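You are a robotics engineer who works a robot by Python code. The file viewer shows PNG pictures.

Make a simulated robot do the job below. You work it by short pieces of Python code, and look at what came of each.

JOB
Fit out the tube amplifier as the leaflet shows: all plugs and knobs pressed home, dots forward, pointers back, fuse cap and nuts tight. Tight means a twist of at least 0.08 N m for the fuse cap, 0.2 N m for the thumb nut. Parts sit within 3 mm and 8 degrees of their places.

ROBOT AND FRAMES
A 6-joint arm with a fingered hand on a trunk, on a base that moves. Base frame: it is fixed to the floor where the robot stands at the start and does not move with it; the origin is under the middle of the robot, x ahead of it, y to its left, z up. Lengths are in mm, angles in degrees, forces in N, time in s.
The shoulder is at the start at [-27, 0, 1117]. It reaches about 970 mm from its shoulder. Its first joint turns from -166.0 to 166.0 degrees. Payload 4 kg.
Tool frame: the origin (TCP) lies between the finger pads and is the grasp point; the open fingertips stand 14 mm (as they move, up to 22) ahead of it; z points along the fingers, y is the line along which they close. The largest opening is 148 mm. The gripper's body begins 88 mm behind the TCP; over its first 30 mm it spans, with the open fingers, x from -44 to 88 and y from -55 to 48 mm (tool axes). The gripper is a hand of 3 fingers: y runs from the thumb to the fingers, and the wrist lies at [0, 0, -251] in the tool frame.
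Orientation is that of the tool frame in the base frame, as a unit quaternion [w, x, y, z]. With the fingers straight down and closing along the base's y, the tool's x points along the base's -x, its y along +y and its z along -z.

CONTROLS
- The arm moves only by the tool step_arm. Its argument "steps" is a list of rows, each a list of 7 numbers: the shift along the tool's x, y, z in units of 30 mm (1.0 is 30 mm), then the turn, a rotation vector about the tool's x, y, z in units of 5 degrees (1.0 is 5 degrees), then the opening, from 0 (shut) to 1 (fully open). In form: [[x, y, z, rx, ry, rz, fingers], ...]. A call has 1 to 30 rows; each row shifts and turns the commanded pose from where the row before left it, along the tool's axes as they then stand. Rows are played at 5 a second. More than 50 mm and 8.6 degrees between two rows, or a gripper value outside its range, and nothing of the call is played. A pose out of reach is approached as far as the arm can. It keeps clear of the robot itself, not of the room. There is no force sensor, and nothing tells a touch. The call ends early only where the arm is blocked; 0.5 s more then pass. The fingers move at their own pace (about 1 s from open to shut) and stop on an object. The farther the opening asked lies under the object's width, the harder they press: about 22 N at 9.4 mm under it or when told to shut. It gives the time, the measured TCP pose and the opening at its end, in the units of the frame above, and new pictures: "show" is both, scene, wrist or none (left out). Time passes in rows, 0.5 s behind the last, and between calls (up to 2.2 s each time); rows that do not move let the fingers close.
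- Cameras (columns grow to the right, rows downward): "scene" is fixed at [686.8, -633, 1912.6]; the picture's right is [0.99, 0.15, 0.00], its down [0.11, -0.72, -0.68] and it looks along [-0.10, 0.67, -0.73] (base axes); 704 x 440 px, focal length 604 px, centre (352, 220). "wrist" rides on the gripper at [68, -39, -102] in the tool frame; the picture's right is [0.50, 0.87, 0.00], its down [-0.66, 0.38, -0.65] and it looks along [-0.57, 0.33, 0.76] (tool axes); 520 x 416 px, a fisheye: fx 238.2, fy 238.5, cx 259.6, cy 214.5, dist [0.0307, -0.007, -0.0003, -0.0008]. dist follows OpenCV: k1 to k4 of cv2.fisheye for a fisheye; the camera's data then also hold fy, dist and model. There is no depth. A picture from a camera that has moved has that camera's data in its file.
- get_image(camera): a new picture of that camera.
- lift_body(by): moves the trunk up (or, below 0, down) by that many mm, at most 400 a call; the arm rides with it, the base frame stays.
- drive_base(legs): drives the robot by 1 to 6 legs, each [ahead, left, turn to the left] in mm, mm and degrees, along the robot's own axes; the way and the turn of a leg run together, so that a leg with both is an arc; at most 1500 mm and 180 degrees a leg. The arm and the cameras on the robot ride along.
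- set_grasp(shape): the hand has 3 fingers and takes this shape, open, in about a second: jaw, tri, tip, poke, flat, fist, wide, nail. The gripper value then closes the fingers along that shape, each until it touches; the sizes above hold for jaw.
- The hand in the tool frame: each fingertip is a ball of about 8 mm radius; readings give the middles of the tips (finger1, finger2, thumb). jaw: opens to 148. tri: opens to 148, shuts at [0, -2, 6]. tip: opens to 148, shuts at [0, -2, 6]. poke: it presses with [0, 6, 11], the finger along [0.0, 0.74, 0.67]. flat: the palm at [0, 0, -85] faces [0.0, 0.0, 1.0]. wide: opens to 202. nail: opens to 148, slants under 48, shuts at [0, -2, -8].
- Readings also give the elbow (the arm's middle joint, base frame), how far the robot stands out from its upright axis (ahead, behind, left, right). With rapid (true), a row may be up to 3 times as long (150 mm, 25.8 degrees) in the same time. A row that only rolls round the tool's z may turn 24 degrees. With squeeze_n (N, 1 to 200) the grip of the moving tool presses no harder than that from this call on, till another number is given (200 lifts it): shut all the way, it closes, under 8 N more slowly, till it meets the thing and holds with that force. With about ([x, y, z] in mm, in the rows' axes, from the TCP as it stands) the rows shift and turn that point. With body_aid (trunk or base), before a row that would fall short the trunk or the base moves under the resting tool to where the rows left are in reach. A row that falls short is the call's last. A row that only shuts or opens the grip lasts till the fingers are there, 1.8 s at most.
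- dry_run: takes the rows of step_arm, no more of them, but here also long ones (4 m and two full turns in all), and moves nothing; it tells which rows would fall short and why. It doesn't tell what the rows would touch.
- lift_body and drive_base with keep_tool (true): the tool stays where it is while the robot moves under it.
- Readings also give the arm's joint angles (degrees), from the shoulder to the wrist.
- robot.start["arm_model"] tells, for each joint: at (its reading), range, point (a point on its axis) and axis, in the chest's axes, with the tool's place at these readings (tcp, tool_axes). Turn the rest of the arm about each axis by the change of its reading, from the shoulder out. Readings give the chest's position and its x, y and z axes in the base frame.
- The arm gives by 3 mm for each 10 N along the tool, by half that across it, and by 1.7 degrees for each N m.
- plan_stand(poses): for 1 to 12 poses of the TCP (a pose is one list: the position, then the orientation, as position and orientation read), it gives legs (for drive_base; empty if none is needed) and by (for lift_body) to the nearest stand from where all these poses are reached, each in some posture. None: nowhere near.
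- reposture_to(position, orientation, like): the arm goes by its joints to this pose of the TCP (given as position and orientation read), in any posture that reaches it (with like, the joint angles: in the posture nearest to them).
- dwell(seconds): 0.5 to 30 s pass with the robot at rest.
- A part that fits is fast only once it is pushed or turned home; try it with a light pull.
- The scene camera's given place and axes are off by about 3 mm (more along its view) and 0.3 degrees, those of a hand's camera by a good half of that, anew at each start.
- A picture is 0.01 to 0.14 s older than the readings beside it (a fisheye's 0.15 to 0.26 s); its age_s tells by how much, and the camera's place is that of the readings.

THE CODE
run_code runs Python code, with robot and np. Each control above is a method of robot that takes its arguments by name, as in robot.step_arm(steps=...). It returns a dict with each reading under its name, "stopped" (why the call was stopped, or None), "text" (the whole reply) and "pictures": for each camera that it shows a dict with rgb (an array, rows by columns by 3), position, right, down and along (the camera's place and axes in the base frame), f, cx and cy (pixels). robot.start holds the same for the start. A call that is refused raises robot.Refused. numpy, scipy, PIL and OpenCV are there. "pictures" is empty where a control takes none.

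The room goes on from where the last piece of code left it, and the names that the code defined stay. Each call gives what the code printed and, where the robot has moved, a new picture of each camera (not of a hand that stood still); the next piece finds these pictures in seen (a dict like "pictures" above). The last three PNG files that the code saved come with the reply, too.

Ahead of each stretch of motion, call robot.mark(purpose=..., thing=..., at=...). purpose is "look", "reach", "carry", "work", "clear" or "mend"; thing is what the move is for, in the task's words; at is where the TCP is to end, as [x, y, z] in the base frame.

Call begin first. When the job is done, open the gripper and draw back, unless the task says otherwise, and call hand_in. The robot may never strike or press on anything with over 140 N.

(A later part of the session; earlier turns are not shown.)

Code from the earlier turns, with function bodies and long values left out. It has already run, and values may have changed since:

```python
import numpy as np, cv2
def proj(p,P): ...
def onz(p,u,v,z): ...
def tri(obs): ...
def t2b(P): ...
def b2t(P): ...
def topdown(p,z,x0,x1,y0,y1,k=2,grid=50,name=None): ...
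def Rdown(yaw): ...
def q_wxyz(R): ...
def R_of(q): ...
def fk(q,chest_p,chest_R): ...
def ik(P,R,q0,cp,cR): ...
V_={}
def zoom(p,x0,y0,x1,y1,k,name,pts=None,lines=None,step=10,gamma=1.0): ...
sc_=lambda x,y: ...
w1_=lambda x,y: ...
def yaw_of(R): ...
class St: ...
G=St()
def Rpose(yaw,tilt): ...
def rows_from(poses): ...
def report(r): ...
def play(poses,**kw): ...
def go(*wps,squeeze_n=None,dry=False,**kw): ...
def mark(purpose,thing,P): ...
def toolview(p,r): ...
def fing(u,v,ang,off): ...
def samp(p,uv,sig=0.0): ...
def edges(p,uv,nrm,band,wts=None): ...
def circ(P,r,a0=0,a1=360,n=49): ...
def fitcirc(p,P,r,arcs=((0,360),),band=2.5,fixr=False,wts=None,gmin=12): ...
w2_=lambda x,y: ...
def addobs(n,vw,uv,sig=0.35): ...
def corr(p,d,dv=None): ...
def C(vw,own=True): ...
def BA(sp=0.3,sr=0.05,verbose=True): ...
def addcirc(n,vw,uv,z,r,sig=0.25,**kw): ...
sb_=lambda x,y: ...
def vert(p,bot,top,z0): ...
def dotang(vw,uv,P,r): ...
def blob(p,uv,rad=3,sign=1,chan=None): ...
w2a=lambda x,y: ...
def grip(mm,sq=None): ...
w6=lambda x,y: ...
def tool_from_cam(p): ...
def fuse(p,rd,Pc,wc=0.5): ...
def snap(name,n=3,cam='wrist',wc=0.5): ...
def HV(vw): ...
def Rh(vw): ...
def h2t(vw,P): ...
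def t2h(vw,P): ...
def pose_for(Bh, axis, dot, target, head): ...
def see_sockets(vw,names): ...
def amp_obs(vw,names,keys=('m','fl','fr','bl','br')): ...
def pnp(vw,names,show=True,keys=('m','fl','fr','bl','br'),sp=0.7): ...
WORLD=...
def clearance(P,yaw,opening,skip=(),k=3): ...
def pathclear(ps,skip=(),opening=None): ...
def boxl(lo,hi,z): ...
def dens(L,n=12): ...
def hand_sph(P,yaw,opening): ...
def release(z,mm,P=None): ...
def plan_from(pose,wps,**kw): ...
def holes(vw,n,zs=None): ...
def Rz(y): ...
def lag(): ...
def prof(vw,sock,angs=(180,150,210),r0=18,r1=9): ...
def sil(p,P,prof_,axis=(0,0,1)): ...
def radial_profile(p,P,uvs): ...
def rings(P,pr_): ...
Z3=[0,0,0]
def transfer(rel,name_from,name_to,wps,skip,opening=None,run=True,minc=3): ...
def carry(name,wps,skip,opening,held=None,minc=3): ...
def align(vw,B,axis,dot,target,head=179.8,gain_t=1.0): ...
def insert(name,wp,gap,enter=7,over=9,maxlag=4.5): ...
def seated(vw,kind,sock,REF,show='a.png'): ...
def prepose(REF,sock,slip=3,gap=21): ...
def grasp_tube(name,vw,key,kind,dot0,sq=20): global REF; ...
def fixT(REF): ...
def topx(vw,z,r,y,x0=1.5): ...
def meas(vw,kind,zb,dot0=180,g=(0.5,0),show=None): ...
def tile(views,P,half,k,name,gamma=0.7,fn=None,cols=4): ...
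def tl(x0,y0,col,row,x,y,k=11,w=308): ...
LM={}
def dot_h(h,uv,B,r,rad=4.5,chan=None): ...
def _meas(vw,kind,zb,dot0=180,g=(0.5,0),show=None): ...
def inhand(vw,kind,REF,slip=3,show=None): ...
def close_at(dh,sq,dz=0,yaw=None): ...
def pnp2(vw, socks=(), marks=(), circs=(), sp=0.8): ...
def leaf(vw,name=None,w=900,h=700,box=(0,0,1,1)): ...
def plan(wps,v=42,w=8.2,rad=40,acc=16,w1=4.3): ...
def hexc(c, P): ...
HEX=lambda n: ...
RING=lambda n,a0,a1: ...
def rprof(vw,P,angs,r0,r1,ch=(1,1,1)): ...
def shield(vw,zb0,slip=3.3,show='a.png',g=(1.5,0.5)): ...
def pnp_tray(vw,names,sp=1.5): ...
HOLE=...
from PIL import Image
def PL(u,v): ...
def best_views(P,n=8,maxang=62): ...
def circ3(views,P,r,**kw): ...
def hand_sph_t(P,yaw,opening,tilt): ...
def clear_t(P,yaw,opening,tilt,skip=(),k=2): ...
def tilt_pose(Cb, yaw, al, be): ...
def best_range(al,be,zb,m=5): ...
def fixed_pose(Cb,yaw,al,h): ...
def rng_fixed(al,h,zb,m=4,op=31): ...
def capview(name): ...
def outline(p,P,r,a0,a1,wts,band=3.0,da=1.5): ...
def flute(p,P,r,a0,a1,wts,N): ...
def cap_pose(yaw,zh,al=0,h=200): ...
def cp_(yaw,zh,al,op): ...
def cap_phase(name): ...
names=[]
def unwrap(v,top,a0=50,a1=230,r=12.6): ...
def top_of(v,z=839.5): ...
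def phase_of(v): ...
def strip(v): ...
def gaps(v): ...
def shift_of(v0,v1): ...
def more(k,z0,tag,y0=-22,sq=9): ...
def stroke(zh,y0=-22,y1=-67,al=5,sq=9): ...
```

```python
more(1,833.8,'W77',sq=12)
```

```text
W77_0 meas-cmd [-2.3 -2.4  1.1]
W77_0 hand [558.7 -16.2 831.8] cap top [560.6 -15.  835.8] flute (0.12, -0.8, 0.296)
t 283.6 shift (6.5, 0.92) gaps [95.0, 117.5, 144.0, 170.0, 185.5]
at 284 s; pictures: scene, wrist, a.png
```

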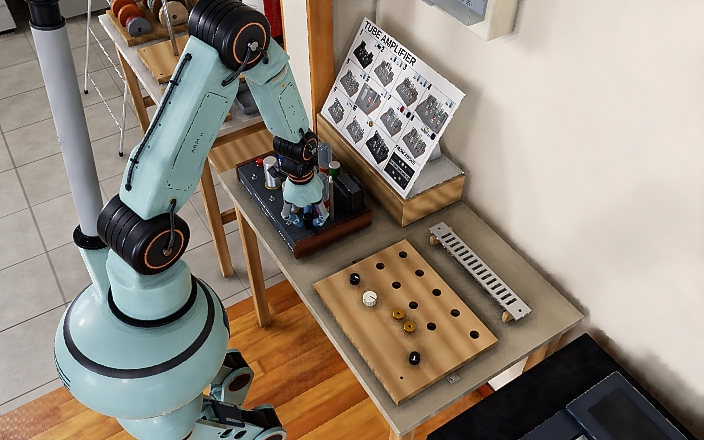

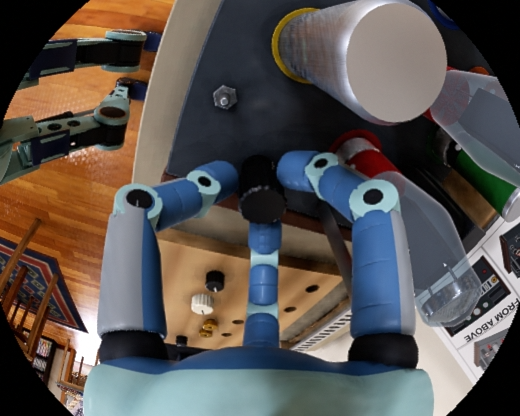

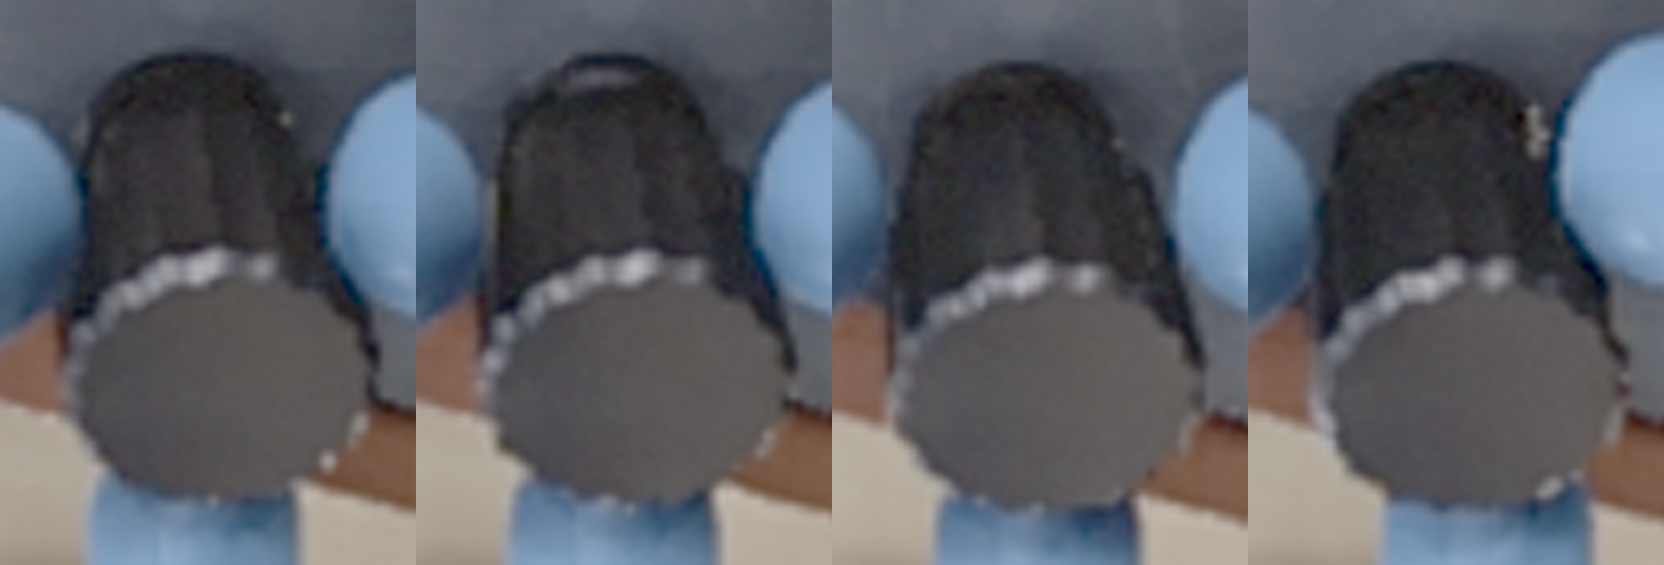

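```python
zh=833.8;ys=G.yaw
r0=G.r;print('before',r0['fingertips'])
G.P=G.P+[-0.6,0,0]
ps=[cp_(ys+8,zh-1.3,5,31),cp_(-40,zh-0.7,5,31),cp_(-22,zh,5,31),cp_(-22,zh-0.4,5,0),cp_(-22,zh-2,5,0),cp_(-37,zh-2.2,5,0),cp_(-52,zh-2.4,5,0),cp_(-67,zh-2.5,5,0),cp_(-67,zh-2.5,5,0),cp_(-67,zh-2.5,5,0)]
mark('work','fuse cap',ps[-1][0])
r=play(ps,squeeze_n=12);print(r['fingertips'])
n='W78';names.append(n);cap_phase(n);print(shift_of(names[-2],n),gaps(n),yaw_of(V_[n]['R']))
def tipang(ft): return [round(float(np.degrees(np.arctan2(t[1],t[0]))),1) for t in ft]
print(tipang(r['fingertips']),tipang(r0['fingertips']))
Image.fromarray(np.hstack([zoom(HV(v),190,130,330,260,4,None,gamma=0.5) for v in ('W67','W77_0','W78')])).save('a.png')
```

```text
before [[21.6, 8.0, 5.8], [-17.4, 13.6, 5.3], [-0.5, -21.6, 5.6]]
t 286.4 cmd [559.5 -13.8 832.4] -67.0 | meas [557.5 -15.9 832.8] -66.09 tilt [1.77, -4.48] | err [-2.  -2.1  0.4] w 21.4 J [-16.6, 26.7, 0.0, 129.2, -9.3, 11.8, 31.3] 
[[19.1, 0.9, 4.3], [-11.1, 14.9, 5.5], [0.5, -16.5, 5.0]]
W78 meas-cmd [-1.4 -2.9  1.2]
W78 hand [558.5 -15.7 831.4] cap top [560.6 -15.  835.8] flute (0.172, 0.3, 0.21)
(-1.0, 0.98) [116.5, 127.0, 143.5, 166.0, 183.5] -66.07364132245287
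[2.7, 126.7, -88.3] [20.3, 142.0, -91.3]
at 286 s; pictures: scene, wrist, a.png
```

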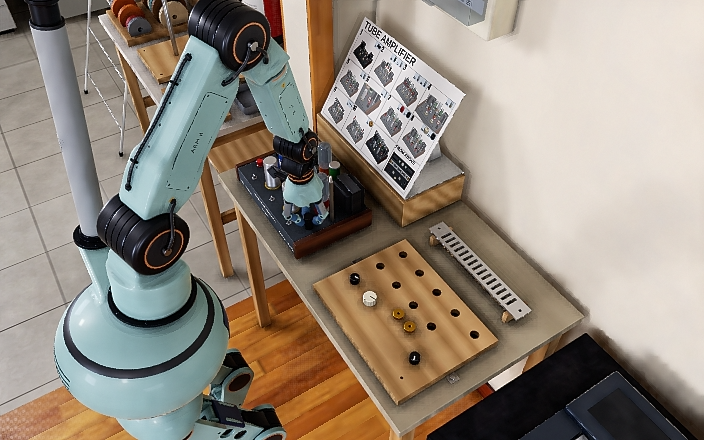

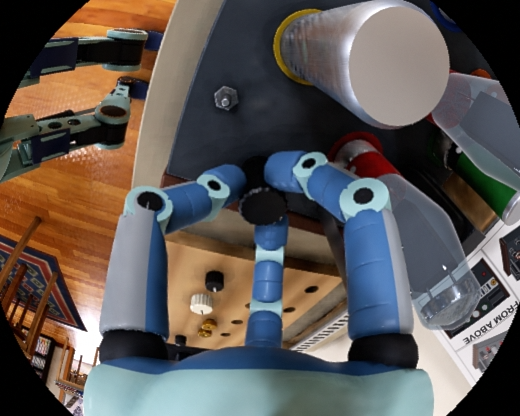

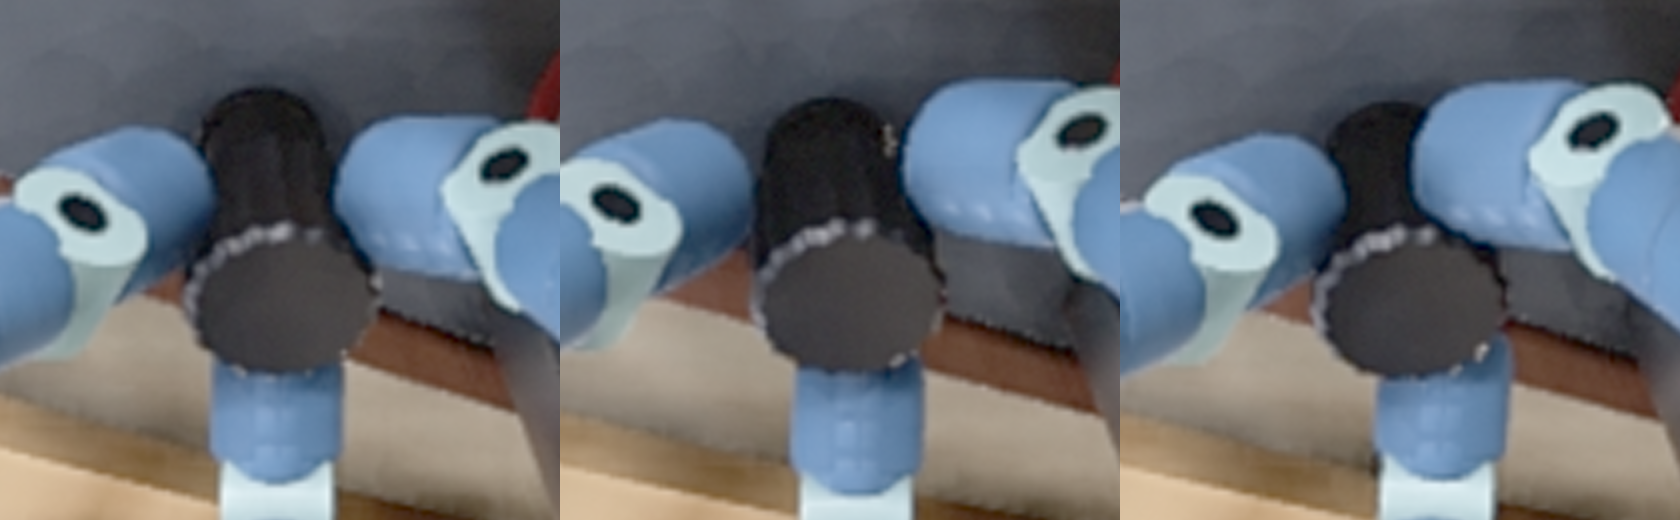

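```python
WORLD.pop('fuseT',None);WORLD['capP']=('cap',np.array([560.3,-15.2,814.]))
def pointer(v,P,r,sign):
    c=C(v) if isinstance(v,str) else v
    g=np.mgrid[-r:r:0.2,-r:r:0.2];Q=np.stack([P[0]+g[0],P[1]+g[1],P[2]+0*g[0]],-1);I=sign*samp(c,proj(c,t2b(Q))).mean(-1)
    m=np.hypot(*g)<r*0.93;bg=np.median(I[m]);mx=np.percentile(I[m],99.7);w=np.maximum(I-(bg+0.4*(mx-bg)),0)*m
    from scipy import ndimage as ndi
    lab,k=ndi.label(w>0);i=np.argmax([w[lab==j+1].sum() for j in range(k)]);w=w*(lab==i+1)
    cx,cy=(w*g[0]).sum()/w.sum(),(w*g[1]).sum()/w.sum();X=np.stack([g[0]-cx,g[1]-cy],-1).reshape(-1,2);Cv=(X*w.reshape(-1,1)).T@X/w.sum();ev,V=np.linalg.eigh(Cv);d=V[:,1]*np.sign(V[:,1]@[cx,cy])
    return dict(axis=round(float(np.degrees(np.arctan2(d[1],d[0]))),1),cen=round(float(np.degrees(np.arctan2(cy,cx))),1),rc=round(float(np.hypot(cx,cy)),1),len=round(float(np.sqrt(12*ev[1])),1),at=np.round([P[0]+cx,P[1]+cy],1).tolist())
Kc,rk=circ3(['W57','W58','W3','W32','W38'],[579.3,-260.1,774.7],15.6,band=2.5,gmin=8)
Ka,ra=circ3(['W57','W58','W3','W62','W5'],[582,-193,774.7],11.5,band=2.5,gmin=6)
Kb,rb=circ3(['W48','W47','W44','W13','W35'],[572,-441,774.7],11.5,band=2.5,gmin=6)
for v in ('W57','W58','W3'): print('cream',v,pointer(v,Kc,rk,-1))
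for v in ('W57','W58','W3','W62'): print('A',v,pointer(v,Ka,ra,1))
for v in ('W48','W47','W44','W13','W50'): print('B',v,pointer(v,Kb,rb,1))
a=tile(['W57','W3','W32','W38'],Kc-[0,0,6],40,4,None,fn=[circ(Kc,rk),circ([*Kc[:2],757.4],rk)])
b=tile(['W57','W58','W3','W62'],Ka-[0,0,6],32,5,None,gamma=0.5,fn=[circ(Ka,ra),circ([*Ka[:2],757.4],ra)])
d=tile(['W48','W47','W44','W13'],Kb-[0,0,6],32,5,None,gamma=0.5,fn=[circ(Kb,rb),circ([*Kb[:2],757.4],rb)])
Image.fromarray(np.vstack([a,b,d])).save('a.png')
S_=LM['kR']-[0,0,3];tile(['W55','W63','W65','W78','W68_3','W72_0'],S_,18,8,'b.png',gamma=0.8,cols=3,fn=[circ(LM['kR'],3),np.array([LM['kR'],LM['kR']+[10,0,0]])])
```

```text
centre [ 579.7 -259.9  775.8] r [15.4 15.3 15.6 15.7 14.3] res [0.4, 0.5, 0.3, 1.3, 1.3]
centre [ 580.7 -192.9  775.1] r [11.6 11.6 11.7 11.7 11.1] res [0.1, 0.2, 0.2, 0.2, 0.8]
centre [ 575.9 -440.8  773.6] r [10.4 12.6 11.3 12.5 10.7] res [1.3, 1.3, 0.6, 2.4, 1.7]
cream W57 {'axis': -70.2, 'cen': -67.5, 'rc': 7.5, 'len': 12.6, 'at': [582.5, -266.9]}
cream W58 {'axis': -70.0, 'cen': -67.8, 'rc': 7.7, 'len': 12.5, 'at': [582.6, -267.0]}
cream W3 {'axis': -70.4, 'cen': -72.8, 'rc': 7.5, 'len': 12.6, 'at': [581.9, -267.1]}
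A W57 {'axis': -68.5, 'cen': -54.4, 'rc': 4.7, 'len': 9.4, 'at': [583.4, -196.8]}
A W58 {'axis': -66.9, 'cen': -54.7, 'rc': 4.7, 'len': 9.4, 'at': [583.4, -196.7]}
A W3 {'axis': -65.9, 'cen': -70.0, 'rc': 4.6, 'len': 8.9, 'at': [582.2, -197.2]}
A W62 {'axis': -67.4, 'cen': -49.7, 'rc': 5.5, 'len': 9.2, 'at': [584.2, -197.1]}
B W48 {'axis': -165.2, 'cen': 108.3, 'rc': 8.9, 'len': 7.9, 'at': [573.1, -432.3]}
B W47 {'axis': 179.3, 'cen': -140.1, 'rc': 8.4, 'len': 5.6, 'at': [569.4, -446.2]}
B W44 {'axis': -139.0, 'cen': -145.2, 'rc': 6.5, 'len': 8.2, 'at': [570.5, -444.6]}
B W13 {'axis': -58.3, 'cen': -146.6, 'rc': 6.3, 'len': 15.3, 'at': [570.7, -444.3]}
B W50 {'axis': 103.8, 'cen': 14.2, 'rc': 8.0, 'len': 12.6, 'at': [583.6, -438.9]}
at 286 s; pictures: a.png, b.png
```

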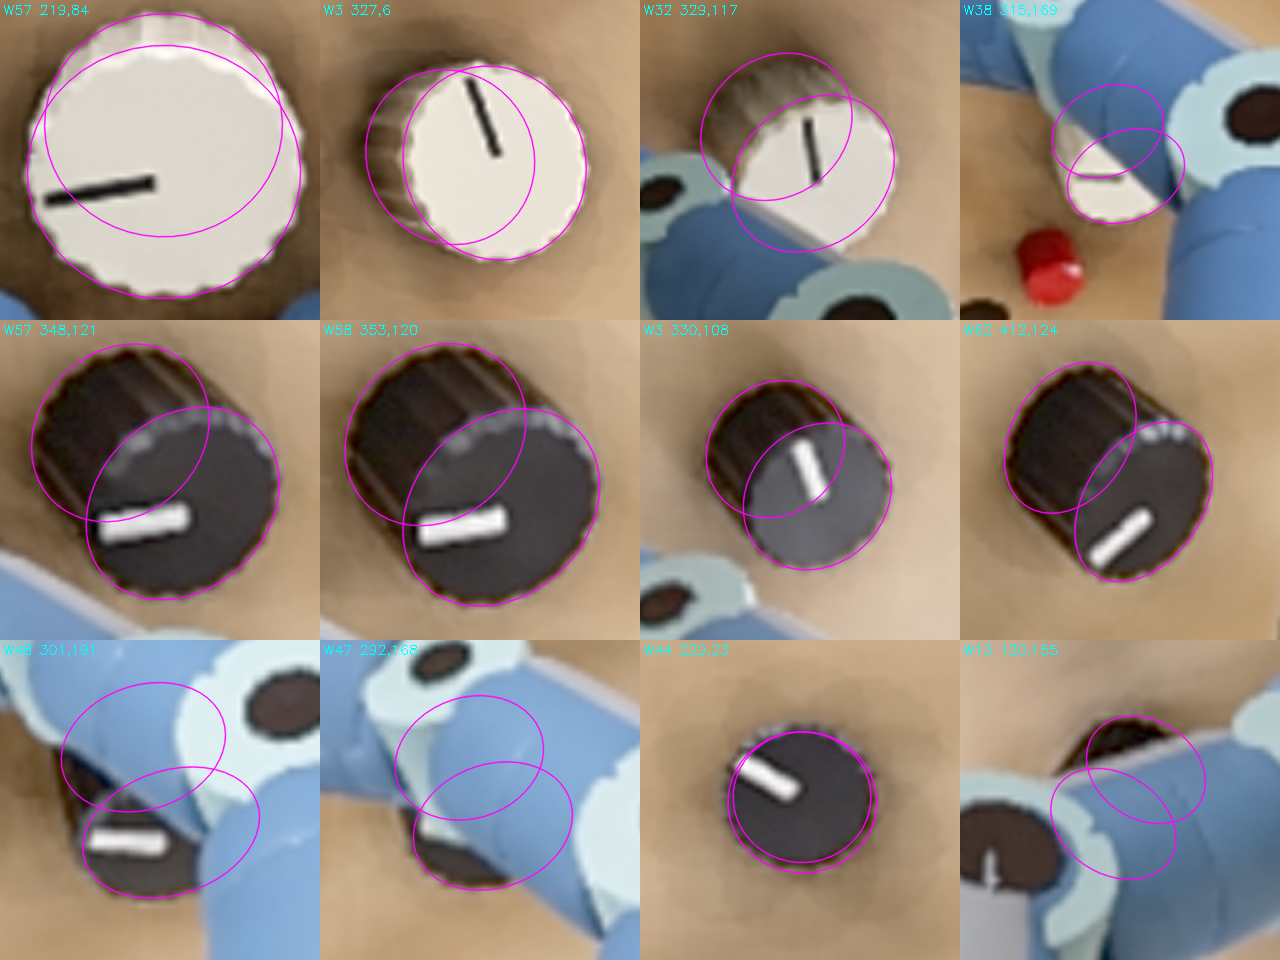

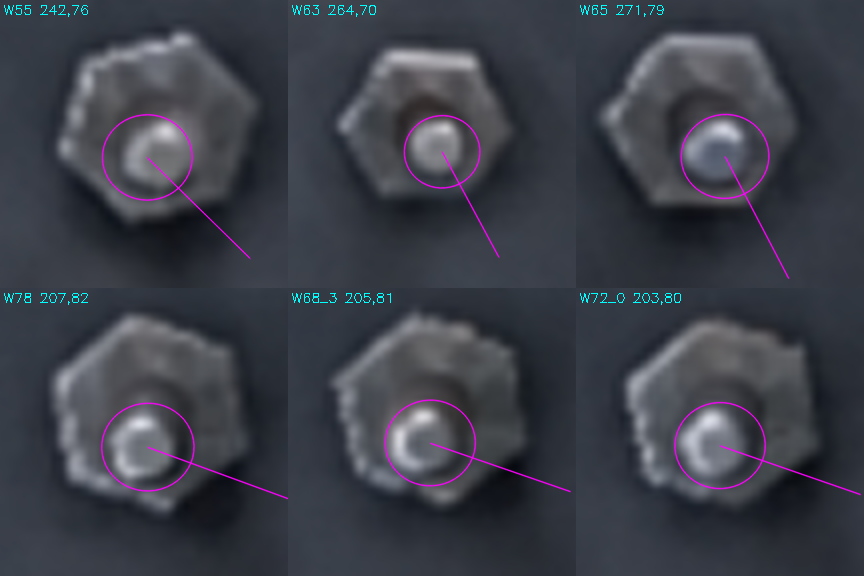

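```python
WORLD['cream']=('cream',np.array([579.7,-259.9,758.5]));WORLD['bkA']=('bk',np.array([580.7,-192.9,757.]));WORLD['bkB']=('bk',np.array([575.9,-440.8,757.]))
for yw in range(-60,131,10):
    print(yw,[clearance([*LM[k][:2],814],yw,op,('deck',),1)[0] for k,op in (('kL',32),('kM',40),('kR',32))])
for yw in range(-150,70,10):
    print(yw,[clearance([*WORLD[k][1][:2],774],yw,op,('tray',k),1)[0] for k,op in (('bkA',40),('cream',48),('bkB',40))])
```

```text
-60 [(-10.0, 'shA'), (-10.0, 'shA'), (-10.0, 'shB')]
-50 [(-10.0, 'shA'), (-10.0, 'shA'), (-10.0, 'shB')]
-40 [(-10.0, 'shA'), (-8.7, 'shA'), (-9.9, 'capP')]
-30 [(-4.1, 'shA'), (0.9, 'shA'), (-6.9, 'capP')]
-20 [(4.3, 'shA'), (9.5, 'shA'), (0.0, 'capP')]
-10 [(11.8, 'shA'), (17.0, 'shA'), (7.4, 'capP')]
0 [(15.1, 'blueA'), (22.2, 'shA'), (14.3, 'capP')]
10 [(16.1, 'blueA'), (16.9, 'shB'), (11.6, 'shB')]
20 [(11.2, 'jewelP'), (9.4, 'shB'), (4.2, 'shB')]
30 [(3.8, 'shA'), (0.7, 'shB'), (-4.2, 'shB')]
40 [(-4.7, 'shA'), (-8.8, 'shB'), (-10.0, 'shB')]
50 [(-10.0, 'shA'), (-10.0, 'shA'), (-10.0, 'shB')]
60 [(-10.0, 'shA'), (-10.0, 'shA'), (-10.0, 'shB')]
70 [(-10.0, 'shA'), (-10.0, 'shA'), (-10.0, 'shB')]
80 [(-10.0, 'shA'), (-8.7, 'shA'), (-9.9, 'capP')]
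90 [(-4.1, 'shA'), (0.9, 'shA'), (-6.9, 'capP')]
100 [(4.3, 'shA'), (9.5, 'shA'), (0.0, 'capP')]
110 [(11.8, 'shA'), (17.0, 'shA'), (7.4, 'capP')]
120 [(15.1, 'blueA'), (22.2, 'shA'), (14.3, 'capP')]
130 [(8.3, 'blueB'), (14.9, 'redA'), (11.6, 'shB')]
-150 [(33.1, 'cream'), (4.7, 'bkA'), (21.7, 'nutB')]
-140 [(26.6, 'cream'), (6.4, 'bkA'), (27.4, 'nutB')]
-130 [(19.8, 'cream'), (10.7, 'bkA'), (33.9, 'nutB')]
-120 [(13.6, 'cream'), (16.8, 'bkA'), (40.8, 'nutB')]
-110 [(8.7, 'cream'), (24.0, 'bkA'), (38.7, 'nutB')]
-100 [(5.6, 'cream'), (25.5, 'nutA'), (31.9, 'nutB')]
-90 [(4.7, 'cream'), (19.8, 'nutA'), (25.6, 'nutB')]
-80 [(5.9, 'cream'), (15.8, 'nutA'), (20.2, 'nutB')]
-70 [(9.4, 'cream'), (14.1, 'nutA'), (16.3, 'nutB')]
-60 [(14.6, 'cream'), (15.0, 'nutA'), (14.4, 'nutB')]
-50 [(20.9, 'cream'), (9.8, 'bkA'), (14.8, 'nutB')]
-40 [(27.8, 'cream'), (5.9, 'bkA'), (17.3, 'nutB')]
-30 [(33.1, 'cream'), (4.7, 'bkA'), (21.7, 'nutB')]
-20 [(26.6, 'cream'), (6.4, 'bkA'), (27.4, 'nutB')]
-10 [(19.8, 'cream'), (10.7, 'bkA'), (33.9, 'nutB')]
0 [(13.6, 'cream'), (16.8, 'bkA'), (40.8, 'nutB')]
10 [(8.7, 'cream'), (24.0, 'bkA'), (38.7, 'nutB')]
20 [(5.6, 'cream'), (25.5, 'nutA'), (31.9, 'nutB')]
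30 [(4.7, 'cream'), (19.8, 'nutA'), (25.6, 'nutB')]
40 [(5.9, 'cream'), (15.8, 'nutA'), (20.2, 'nutB')]
50 [(9.4, 'cream'), (14.1, 'nutA'), (16.3, 'nutB')]
60 [(14.6, 'cream'), (15.0, 'nutA'), (14.4, 'nutB')]
at 286 s; pictures: none, as the robot has not moved
```

```python
G.P=G.P+[-0.8,-0.4,0]
rel=[(G.P+[0,0,0.8],G.yaw,G.tilt,32/148),(G.P+[0,0,1.5],G.yaw+3,G.tilt,32/148)]
tgt=np.array([580.7+0.2,-192.9+1.5,777.5])
wps=[dict(P=[557,-15,868],yaw=-62,rad=14),dict(P=[552,-80,868],tilt=Z3,open=38),dict(P=[*tgt[:2],848],yaw=-64,rad=35),dict(P=[*tgt[:2],808],v=22),dict(P=tgt,v=12)]
ps=plan_from(rel[-1],wps)
for p in ps: print(np.round(p[0]),round(p[1]),round(p[3]*148),clear_t(p[0],p[1],p[3]*148,p[2],('tray','bkA','fh'),2))
```

```text
[558. -15. 848.] -63 32 [(2.9, 'capP'), (9.8, 'redB')]
[556. -26. 868.] -62 33 [(15.4, 'redB'), (20.3, 'capP')]
[554. -55. 868.] -62 36 [(20.2, 'capP'), (24.3, 'redB')]
[555. -83. 866.] -62 37 [(22.9, 'postR'), (33.1, 'capP')]
[ 560. -111.  862.] -63 38 [(33.4, 'postR'), (54.3, 'capP')]
[ 567. -138.  858.] -63 38 [(54.5, 'postR'), (76.8, 'capP')]
[ 575. -167.  852.] -64 38 [(80.8, 'postR'), (80.9, 'cream')]
[ 580. -190.  836.] -64 38 [(56.2, 'cream'), (90.8, 'postR')]
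[ 581. -191.  816.] -64 38 [(38.2, 'cream'), (90.8, 'postR')]
[ 581. -191.  800.] -64 38 [(27.7, 'cream'), (89.5, 'nutA')]
[ 581. -191.  787.] -64 38 [(21.4, 'cream'), (83.3, 'capP')]
[ 581. -191.  778.] -64 38 [(15.9, 'cream'), (78.1, 'capP')]
at 286 s; pictures: none, as the robot has not moved
```

```python
rel=[(G.P+[0.6,0,0.8],G.yaw,G.tilt,33/148),(G.P+[1.2,0,1.5],G.yaw+3,G.tilt,33/148)]
wps[0]=dict(P=[559.5,-14.2,868],yaw=-62,rad=12)
ps=plan_from(rel[-1],wps)
mark('clear','fuse cap',rel[-1][0]);play(rel);mark('reach','black knob',tgt);play(ps)
w=snap('W79');c=C('W79')
print({k:np.round(proj(c,t2b(v))).tolist() for k,v in HOLE.items()})
```

```text
t 287.9 cmd [559.9 -14.2 833.9] -64.0 | meas [560.2 -16.6 833.9] -63.64 tilt [1.68, -4.89] | err [ 0.3 -2.4  0. ] w 32.2 J [-16.6, 26.7, 0.0, 129.1, -10.0, 11.5, 29.5] 
t 290.7 cmd [ 580.9 -191.4  777.5] -64.0 | meas [ 582.9 -193.2  777.6] -63.82 tilt [-0.19, 0.17] | err [ 2.  -1.8  0.1] w 36.7 J [8.4, 37.0, 0.0, 121.3, 4.0, 14.0, -8.6] 
W79 meas-cmd [ 1.9 -2.3  0.4]
{'f0': [357.0, 218.0], 'f1': [306.0, 270.0], 'f2': [269.0, 303.0], 'f3': [244.0, 325.0], 'f4': [226.0, 340.0], 'b0': [409.0, 243.0], 'b1': [359.0, 285.0], 'b2': [319.0, 313.0], 'b3': [289.0, 333.0], 'b4': [266.0, 346.0]}
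at 291 s; pictures: scene, wrist
```

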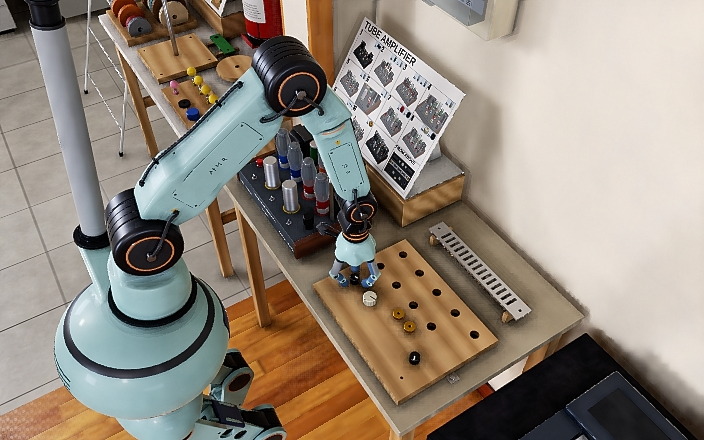

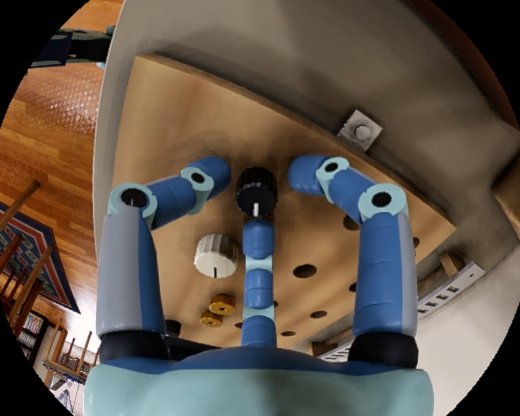

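```python
pnp2('W79',circs=[(HOLE[n],10.5,dict(band=4,wts=[1,1,1])) for n in ('f1','b2','b3')]+[(Ka,11.6,dict(arcs=((-160,30),),band=4,wts=[1,1,1],gmin=10,fixr=True))],sp=1.5)
c=C('W79');hv=HV('W79')
Qb,rb_,res,n=fitcirc(c,[*Ka[:2],757.4],11.6,arcs=((45,190),),band=3,wts=[1,1,1],gmin=10,fixr=True)
print(t2h('W79',Ka),t2h('W79',Qb),pointer('W79',Ka,11.6,1))
zoom(c,215,150,305,235,9,'a.png',gamma=0.5,lines=[circ(Ka,11.6),circ([*Ka[:2],757.4],11.6)])
```

```text
pnp W79 res px [0.57, 0.22, 0.16, 0.28] hand [ 582.4 -193.   776.9] -cmd [ 1.5 -1.6 -0.6]
[-0.8 -1.5 -1.8] [  0.1  -1.7 -19.5] {'axis': -66.3, 'cen': -67.1, 'rc': 6.7, 'len': 8.0, 'at': [583.3, -199.1]}
at 291 s; pictures: a.png
```

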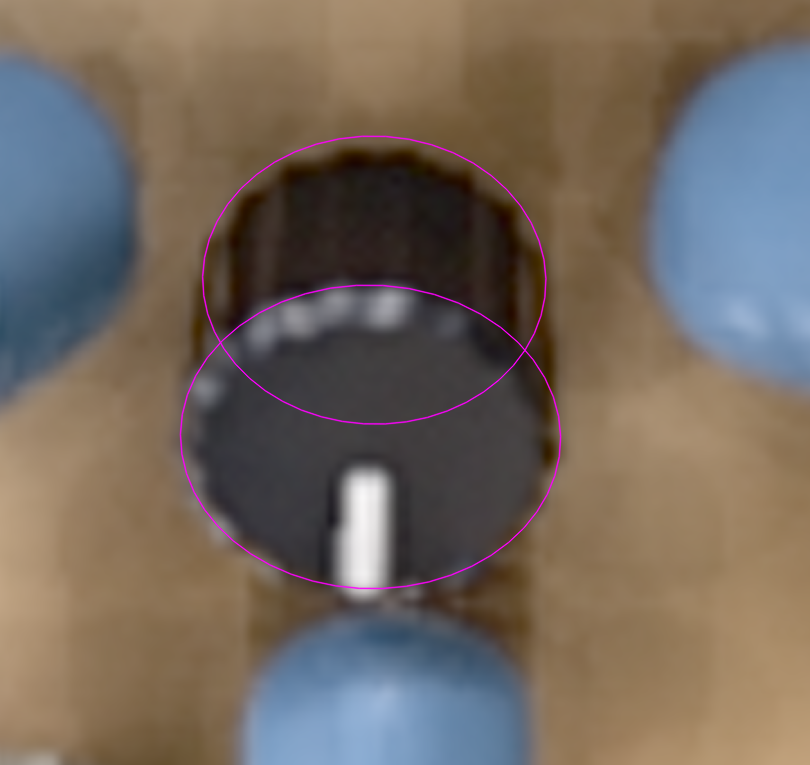

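```python
mark('reach','black knob',G.P+[-2.2,-0.9,-1.5])
close_at((-0.2,-2.3),15,dz=-1.5)
assert 17<G.r['width']<26
WORLD.pop('bkA',None)
T=np.array([524.3+0.6,219.5+0.4,829.5])
wps=[dict(z=815,rad=25),dict(P=[528,-70,900],yaw=-35,rad=70),dict(P=[510,150,902],yaw=3,rad=40),dict(P=[*T[:2],893],rad=25),dict(P=[*T[:2],856],v=20,rad=15),dict(P=T,v=12)]
ps=plan(wps)
for p in ps: print(np.round(p[0]),round(p[1]),clearance(p[0],p[1],22,('tray',),2))
carry('black knob',wps,('tray',),22,held=(12,18))
w=snap('W80');c=C('W80')
zoom(c,205,120,315,235,7,'a.png',gamma=0.6,lines=[circ(LM['kL'],3),circ(LM['hL'],7.2)])
```

```text
t 292.4 cmd [ 578.7 -192.2  776. ] -64.0 | meas [ 581.8 -193.1  775.8] -63.82 tilt [-0.19, 0.17] | err [ 3.1 -0.9 -0.2] w 18.8 J [8.4, 37.1, 0.0, 121.5, 4.1, 13.7, -8.8] 
tips [[16.3, 9.2, 4.3], [-15.9, 8.5, 4.8], [-0.3, -14.3, 4.9]]
[ 579. -192.  790.] -64 [(26.4, 'cream'), (85.7, 'capP')]
[ 576. -185.  818.] -62 [(48.5, 'cream'), (92.2, 'postR')]
[ 564. -156.  841.] -55 [(77.0, 'postR'), (86.5, 'cream')]
[ 552. -127.  860.] -49 [(60.9, 'postR'), (66.5, 'capP')]
[ 542. -100.  877.] -42 [(56.4, 'capP'), (58.2, 'postR')]
[534. -74. 888.] -37 [(49.3, 'capP'), (57.2, 'postR')]
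[529. -48. 895.] -32 [(50.0, 'capP'), (54.8, 'postR')]
[524. -22. 900.] -27 [(41.6, 'postR'), (49.8, 'shB')]
[522.   6. 901.] -22 [(35.2, 'shB'), (42.0, 'postR')]
[519.  35. 901.] -17 [(23.1, 'shB'), (34.0, 'yelA')]
[517.  66. 901.] -12 [(10.6, 'shB'), (17.9, 'yelA')]
[514.  99. 902.] -6 [(18.0, 'shB'), (28.8, 'yelA')]
[512. 136. 901.] 0 [(24.7, 'shA'), (35.5, 'yelB')]
[516. 177. 898.] 3 [(7.9, 'shA'), (15.8, 'yelB')]
[523. 212. 890.] 3 [(17.2, 'shA'), (26.4, 'yelB')]
[525. 220. 869.] 3 [(20.3, 'shA'), (23.2, 'blueA')]
[525. 220. 853.] 3 [(20.0, 'shA'), (20.8, 'blueA')]
[525. 220. 840.] 3 [(17.5, 'blueA'), (20.0, 'shA')]
[525. 220. 830.] 3 [(16.3, 'blueA'), (20.0, 'shA')]
19 rows, clearance (6.5, 'shA', [518.0, 189.0, 896.0])
held clearance (np.float64(9.3), 'shB')
t 296.6 cmd [524.9 219.9 829.5] 3.0 | meas [525.  218.1 829. ] 3.04 tilt [0.13, 0.19] | err [ 0.1 -1.8 -0.5] w 18.7 J [-45.1, 38.0, 0.0, 106.4, -11.0, 30.3, -8.9] 
W80 meas-cmd [-0.3 -1.9 -0.2]
at 297 s; pictures: scene, wrist, a.png
```

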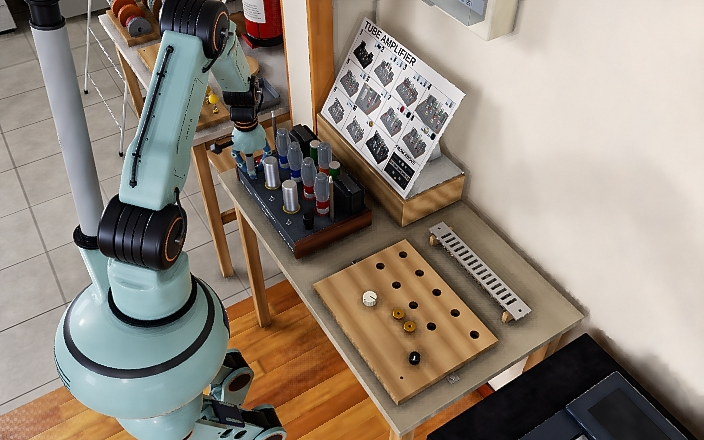

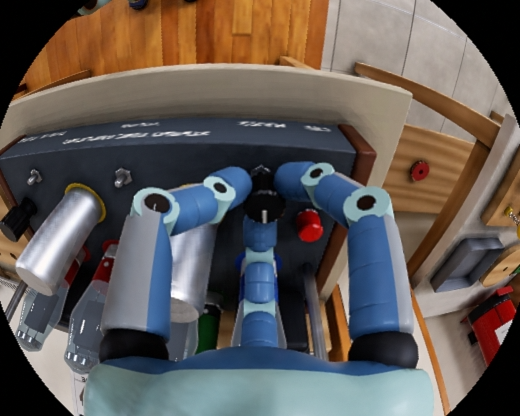

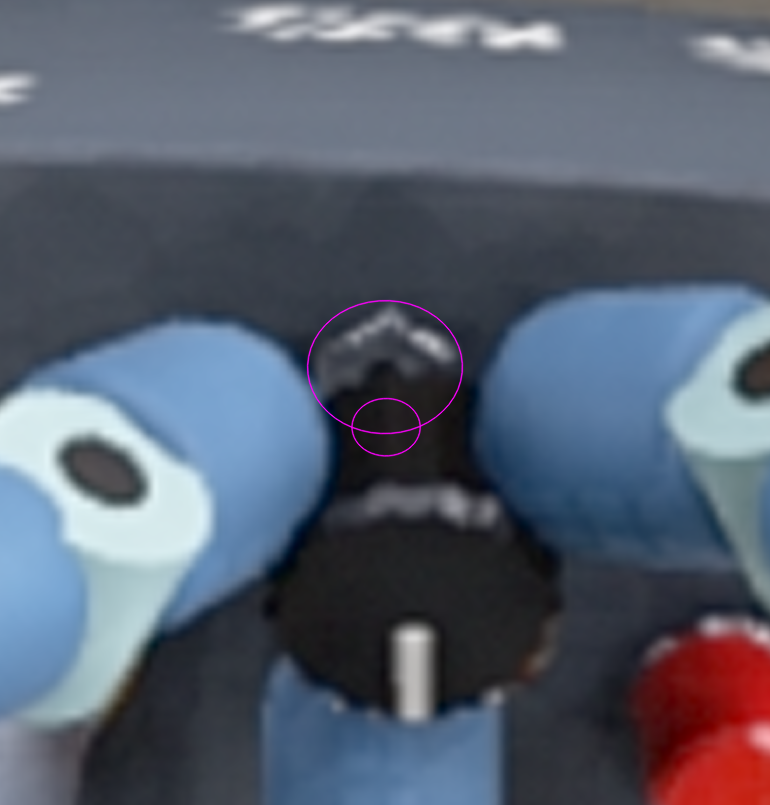

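```python
def tipcentre(ft):
    ft=np.array(ft);A=np.c_[2*ft[:,:2],np.ones(3)];x=np.linalg.solve(A,(ft[:,:2]**2).sum(1));c=x[:2]
    return np.array([-0.866*c[0]+0.5*c[1],0.5*c[0]+0.866*c[1]]),float(np.sqrt(x[2]+c@c))
print(G.r['fingertips'],tipcentre(G.r['fingertips']),tipcentre(G.log[-2][2]['fingertips']))
JW=(np.array([560.6,257.8,812.5]),8.7,dict(band=3,wts=[-1,0.5,0],gmin=6))
pnp2('W80',circs=[HEX('hM'),HEX('hR'),JW],sp=1.2)
c=C('W80');hv=HV('W80')
for zt in (1,2,3,4):
    Qf,_,res,n=fitcirc(hv,[1,2.3,zt],11.6,arcs=((-100,100),),band=2.5,wts=[1,1,1],gmin=10,fixr=True)
    print(zt,Qf,pointer(hv,Qf,11.6,1))
Qf,_,res,n=fitcirc(hv,[1,2.3,2.5],11.6,arcs=((-100,100),),band=2.5,wts=[1,1,1],gmin=10,fixr=True)
print('shaft in hand',t2h('W80',LM['kL']),t2h('W80',LM['hL']))
hexl=lambda n:LM[n]+7.9*np.array([[np.cos(a),np.sin(a),0] for a in np.radians(np.arange(0,361,60))])
a=zoom(c,230,150,295,232,10,None,gamma=0.5,lines=[hexl('hL'),h2t('W80',circ(Qf,11.6)),h2t('W80',circ(Qf-[0,0,17.8],11.6))])
b=zoom(c,230,150,295,232,10,None,gamma=0.4);Image.fromarray(np.hstack([a,b])).save('a.png')
```

```text
[[16.3, 9.2, 4.3], [-16.0, 10.4, 5.8], [-0.3, -12.7, 4.4]] (array([2.2, 3.7]), 17.055400591223155) (array([1.1, 2.6]), 17.179482703248095)
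pnp W80 res px [0.19, 0.23, 0.06] hand [523.4 219.  828.2] -cmd [-1.5 -0.9 -1.3]
1 [1.6 2.6 1. ] {'axis': 1.2, 'cen': 2.3, 'rc': 6.4, 'len': 8.1, 'at': [8.1, 2.9]}
2 [0.7 2.6 2. ] {'axis': 1.2, 'cen': 2.2, 'rc': 6.5, 'len': 8.0, 'at': [7.2, 2.9]}
3 [-0.3  2.5  3. ] {'axis': 1.2, 'cen': 2.5, 'rc': 6.6, 'len': 7.9, 'at': [6.3, 2.8]}
4 [-1.2  2.4  4. ] {'axis': 1.2, 'cen': 3.5, 'rc': 6.6, 'len': 7.8, 'at': [5.4, 2.8]}
shaft in hand [  1.1   0.7 -20.2] [  1.3   0.6 -30.5]
at 297 s; pictures: a.png
```

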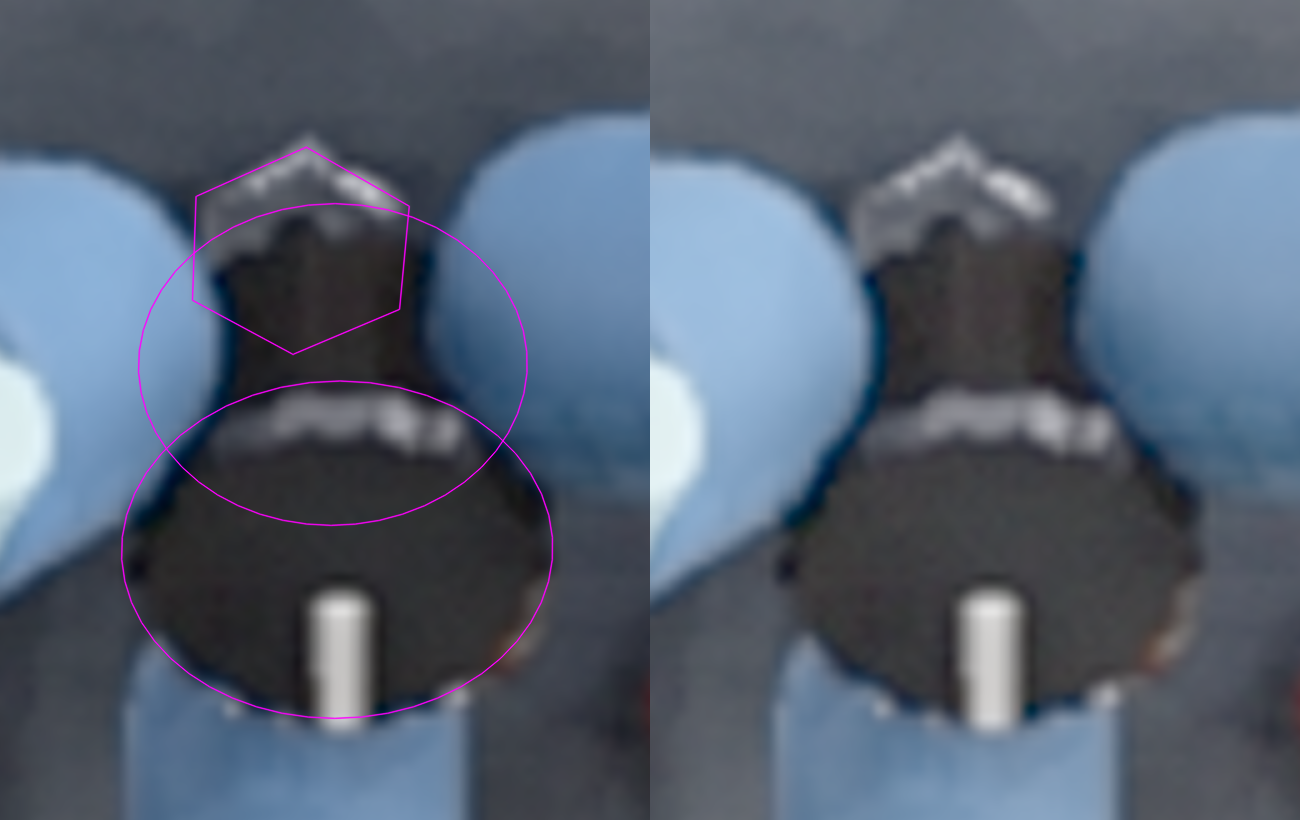

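```python
def knob_on(name,vw,B,dot,key,over=9):
    tg=np.r_[(LM['k'+key][:2]+LM['h'+key][:2])/2,797.5]
    wp,gap=align(vw,B,[0,0,1],dot,tg,head=-0.2)
    z0=G.P[2];mark('work',name,[*wp['P'][:2],z0-gap])
    go(dict(wp,P=wp['P']-[0,0,max(gap-13,0)],v=6,rad=1),dict(z=z0-gap+5,v=4),squeeze_n=22)
    L=lag();print('lag',L)
    if L[2]<3.2: go(dict(z=z0-gap-over,v=5));return True
    print('BLOCKED');return False
ok=knob_on('black knob','W80',[1.4,2.55,-16.5],1.2,'L')
w=snap('W81',wc=0);print(G.r['fingertips'])
pnp2('W81',circs=[HEX('hM'),HEX('hR'),JW],sp=1.2)
c=C('W81')
def top_on_axis(v,ax,z,r,arc=80):
    c=C(v);y=yaw_of(V_[v]['R']);Q,_,res,n=fitcirc(c,[*ax,z],r,arcs=((y-arc,y+arc),),band=3,gmin=10,fixr=True)
    o=b2t(c['position']);d=Q-o;t=((np.array(ax)-o[:2])@d[:2])/(d[:2]@d[:2]);return o+t*d
tp=top_on_axis('W81',LM['kL'][:2],815.5,11.6);print('top',tp,pointer('W81',tp,11.6,1))
zoom(c,225,150,300,235,10,'a.png',gamma=0.45,lines=[circ(tp,11.6),circ(tp-[0,0,17.8],11.6)])
```

```text
align: shift [-0.4 -1.8] gap 14.2 turn -4.4 tilt [-0.1 -0.2]
t 298.3 cmd [524.5 218.1 820.3] -1.4 | meas [525.3 217.5 825.3] -1.12 tilt [-0.04, -0.25] | err [ 0.9 -0.6  5. ] w 19.8 J [-45.0, 38.6, 0.0, 106.5, -11.9, 29.4, -4.0] 
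lag [ 0.  -1.   4.6]
BLOCKED
W81 meas-cmd [ 0.  -1.   4.6]
[[15.5, 9.5, 5.2], [-16.4, 8.6, 5.5], [-0.3, -12.7, 4.4]]
pnp W81 res px [0.34, 0.23, 0.1] hand [524.2 217.2 822.1] -cmd [-0.3 -0.9  1.8]
top [524.4 221.5 816. ] {'axis': 49.7, 'cen': 121.9, 'rc': 2.4, 'len': 2.8, 'at': [523.1, 223.5]}
at 298 s; pictures: scene, wrist, a.png
```

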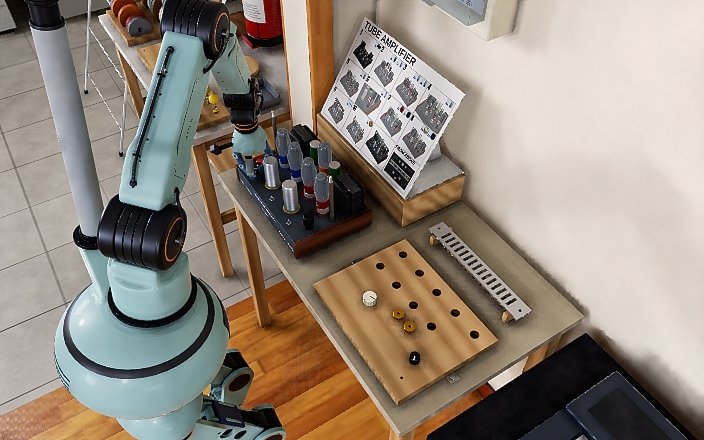

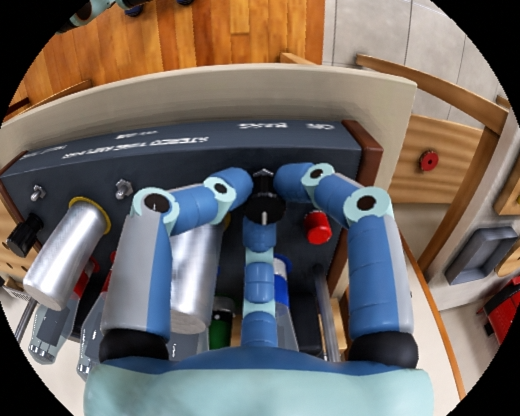

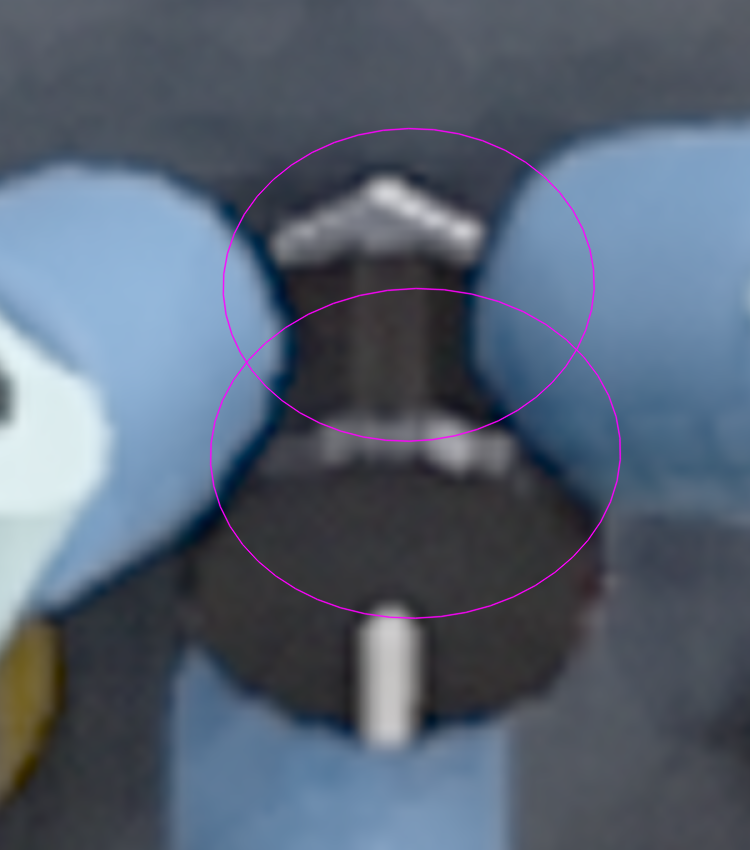

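```python
c=C('W81');hv=HV('W81')
for z in (823,824,825,826,827):
    Q,_,res,n=fitcirc(c,[524.4,219.7,z],11.6,arcs=((-85,85),),band=3,wts=[1,1,1],gmin=10,fixr=True);print(z,Q,t2h('W81',Q))
print(tipcentre(G.r['fingertips']))
print('hex near corner',b2t(onz(c,225+385/10,150+183/10,797.6)), LM['hL'],LM['kL'])
print('knob bottom edge',[b2t(onz(c,225+390/10,150+258/10,z)) for z in (806,807,808)])
for key in 'LMR':
    bv=best_views(LM['k'+key],10);print(key,bv)
ims=[]
for key,vs in (('L',['W59','W60','W61','W22','W25','W21']),('M',['W63','W65','W80','W81','W37','W46']),('R',['W55','W56','W63','W65','W78','W54'])):
    ims.append(tile(vs,LM['k'+key]-[0,0,4],14,10,None,gamma=0.9,cols=6,fn=[np.array([LM['k'+key]+[4,0,0],LM['k'+key]+[10,0,0]])]))
Image.fromarray(np.vstack(ims)).save('a.png')
```

```text
823 [527.9 219.9 823. ] [3.6 2.8 0.9]
824 [526.9 219.9 824. ] [2.7 2.8 1.9]
825 [526.  219.9 825. ] [1.7 2.8 2.9]
826 [525.  219.9 826. ] [0.7 2.7 3.9]
827 [524.  219.9 827. ] [-0.3  2.7  4.9]
(array([2.3, 3.3]), 16.728450397603268)
hex near corner [516.9 220.  797.6] [524.5 219.7 797.7] [524.4 219.7 808. ]
knob bottom edge [array([517.1, 220.2, 806. ]), array([516.4, 220.2, 807. ]), array([515.8, 220.2, 808. ])]
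L [(108, 'W60', [258.0, 106.0]), (110, 'W61', [259.0, 105.0]), (127, 'W59', [254.0, 95.0]), (141, 'W81', [263.0, 188.0]), (147, 'W80', [260.0, 184.0]), (176, 'W37', [337.0, 148.0]), (182, 'W43', [333.0, 135.0]), (183, 'W42', [333.0, 136.0]), (198, 'W36', [327.0, 131.0]), (200, 'W41', [327.0, 125.0])]
M [(160, 'W37', [202.0, 97.0]), (163, 'W34', [317.0, 96.0]), (168, 'W43', [198.0, 98.0]), (168, 'W64', [437.0, 45.0]), (168, 'W65', [438.0, 45.0]), (170, 'W42', [200.0, 99.0]), (171, 'W46', [319.0, 99.0]), (173, 'W81', [118.0, 197.0]), (176, 'W80', [116.0, 184.0]), (184, 'W33', [315.0, 92.0])]
R [(129, 'W78', [225.0, 102.0]), (130, 'W74_2', [220.0, 99.0]), (130, 'W75_1', [224.0, 100.0]), (130, 'W75_2', [224.0, 100.0]), (130, 'W76_0', [223.0, 102.0]), (130, 'W77_0', [224.0, 101.0]), (131, 'W73_0', [222.0, 99.0]), (131, 'W74_0', [220.0, 100.0]), (131, 'W74_1', [221.0, 99.0]), (131, 'W75_0', [225.0, 100.0])]
at 298 s; pictures: a.png
```

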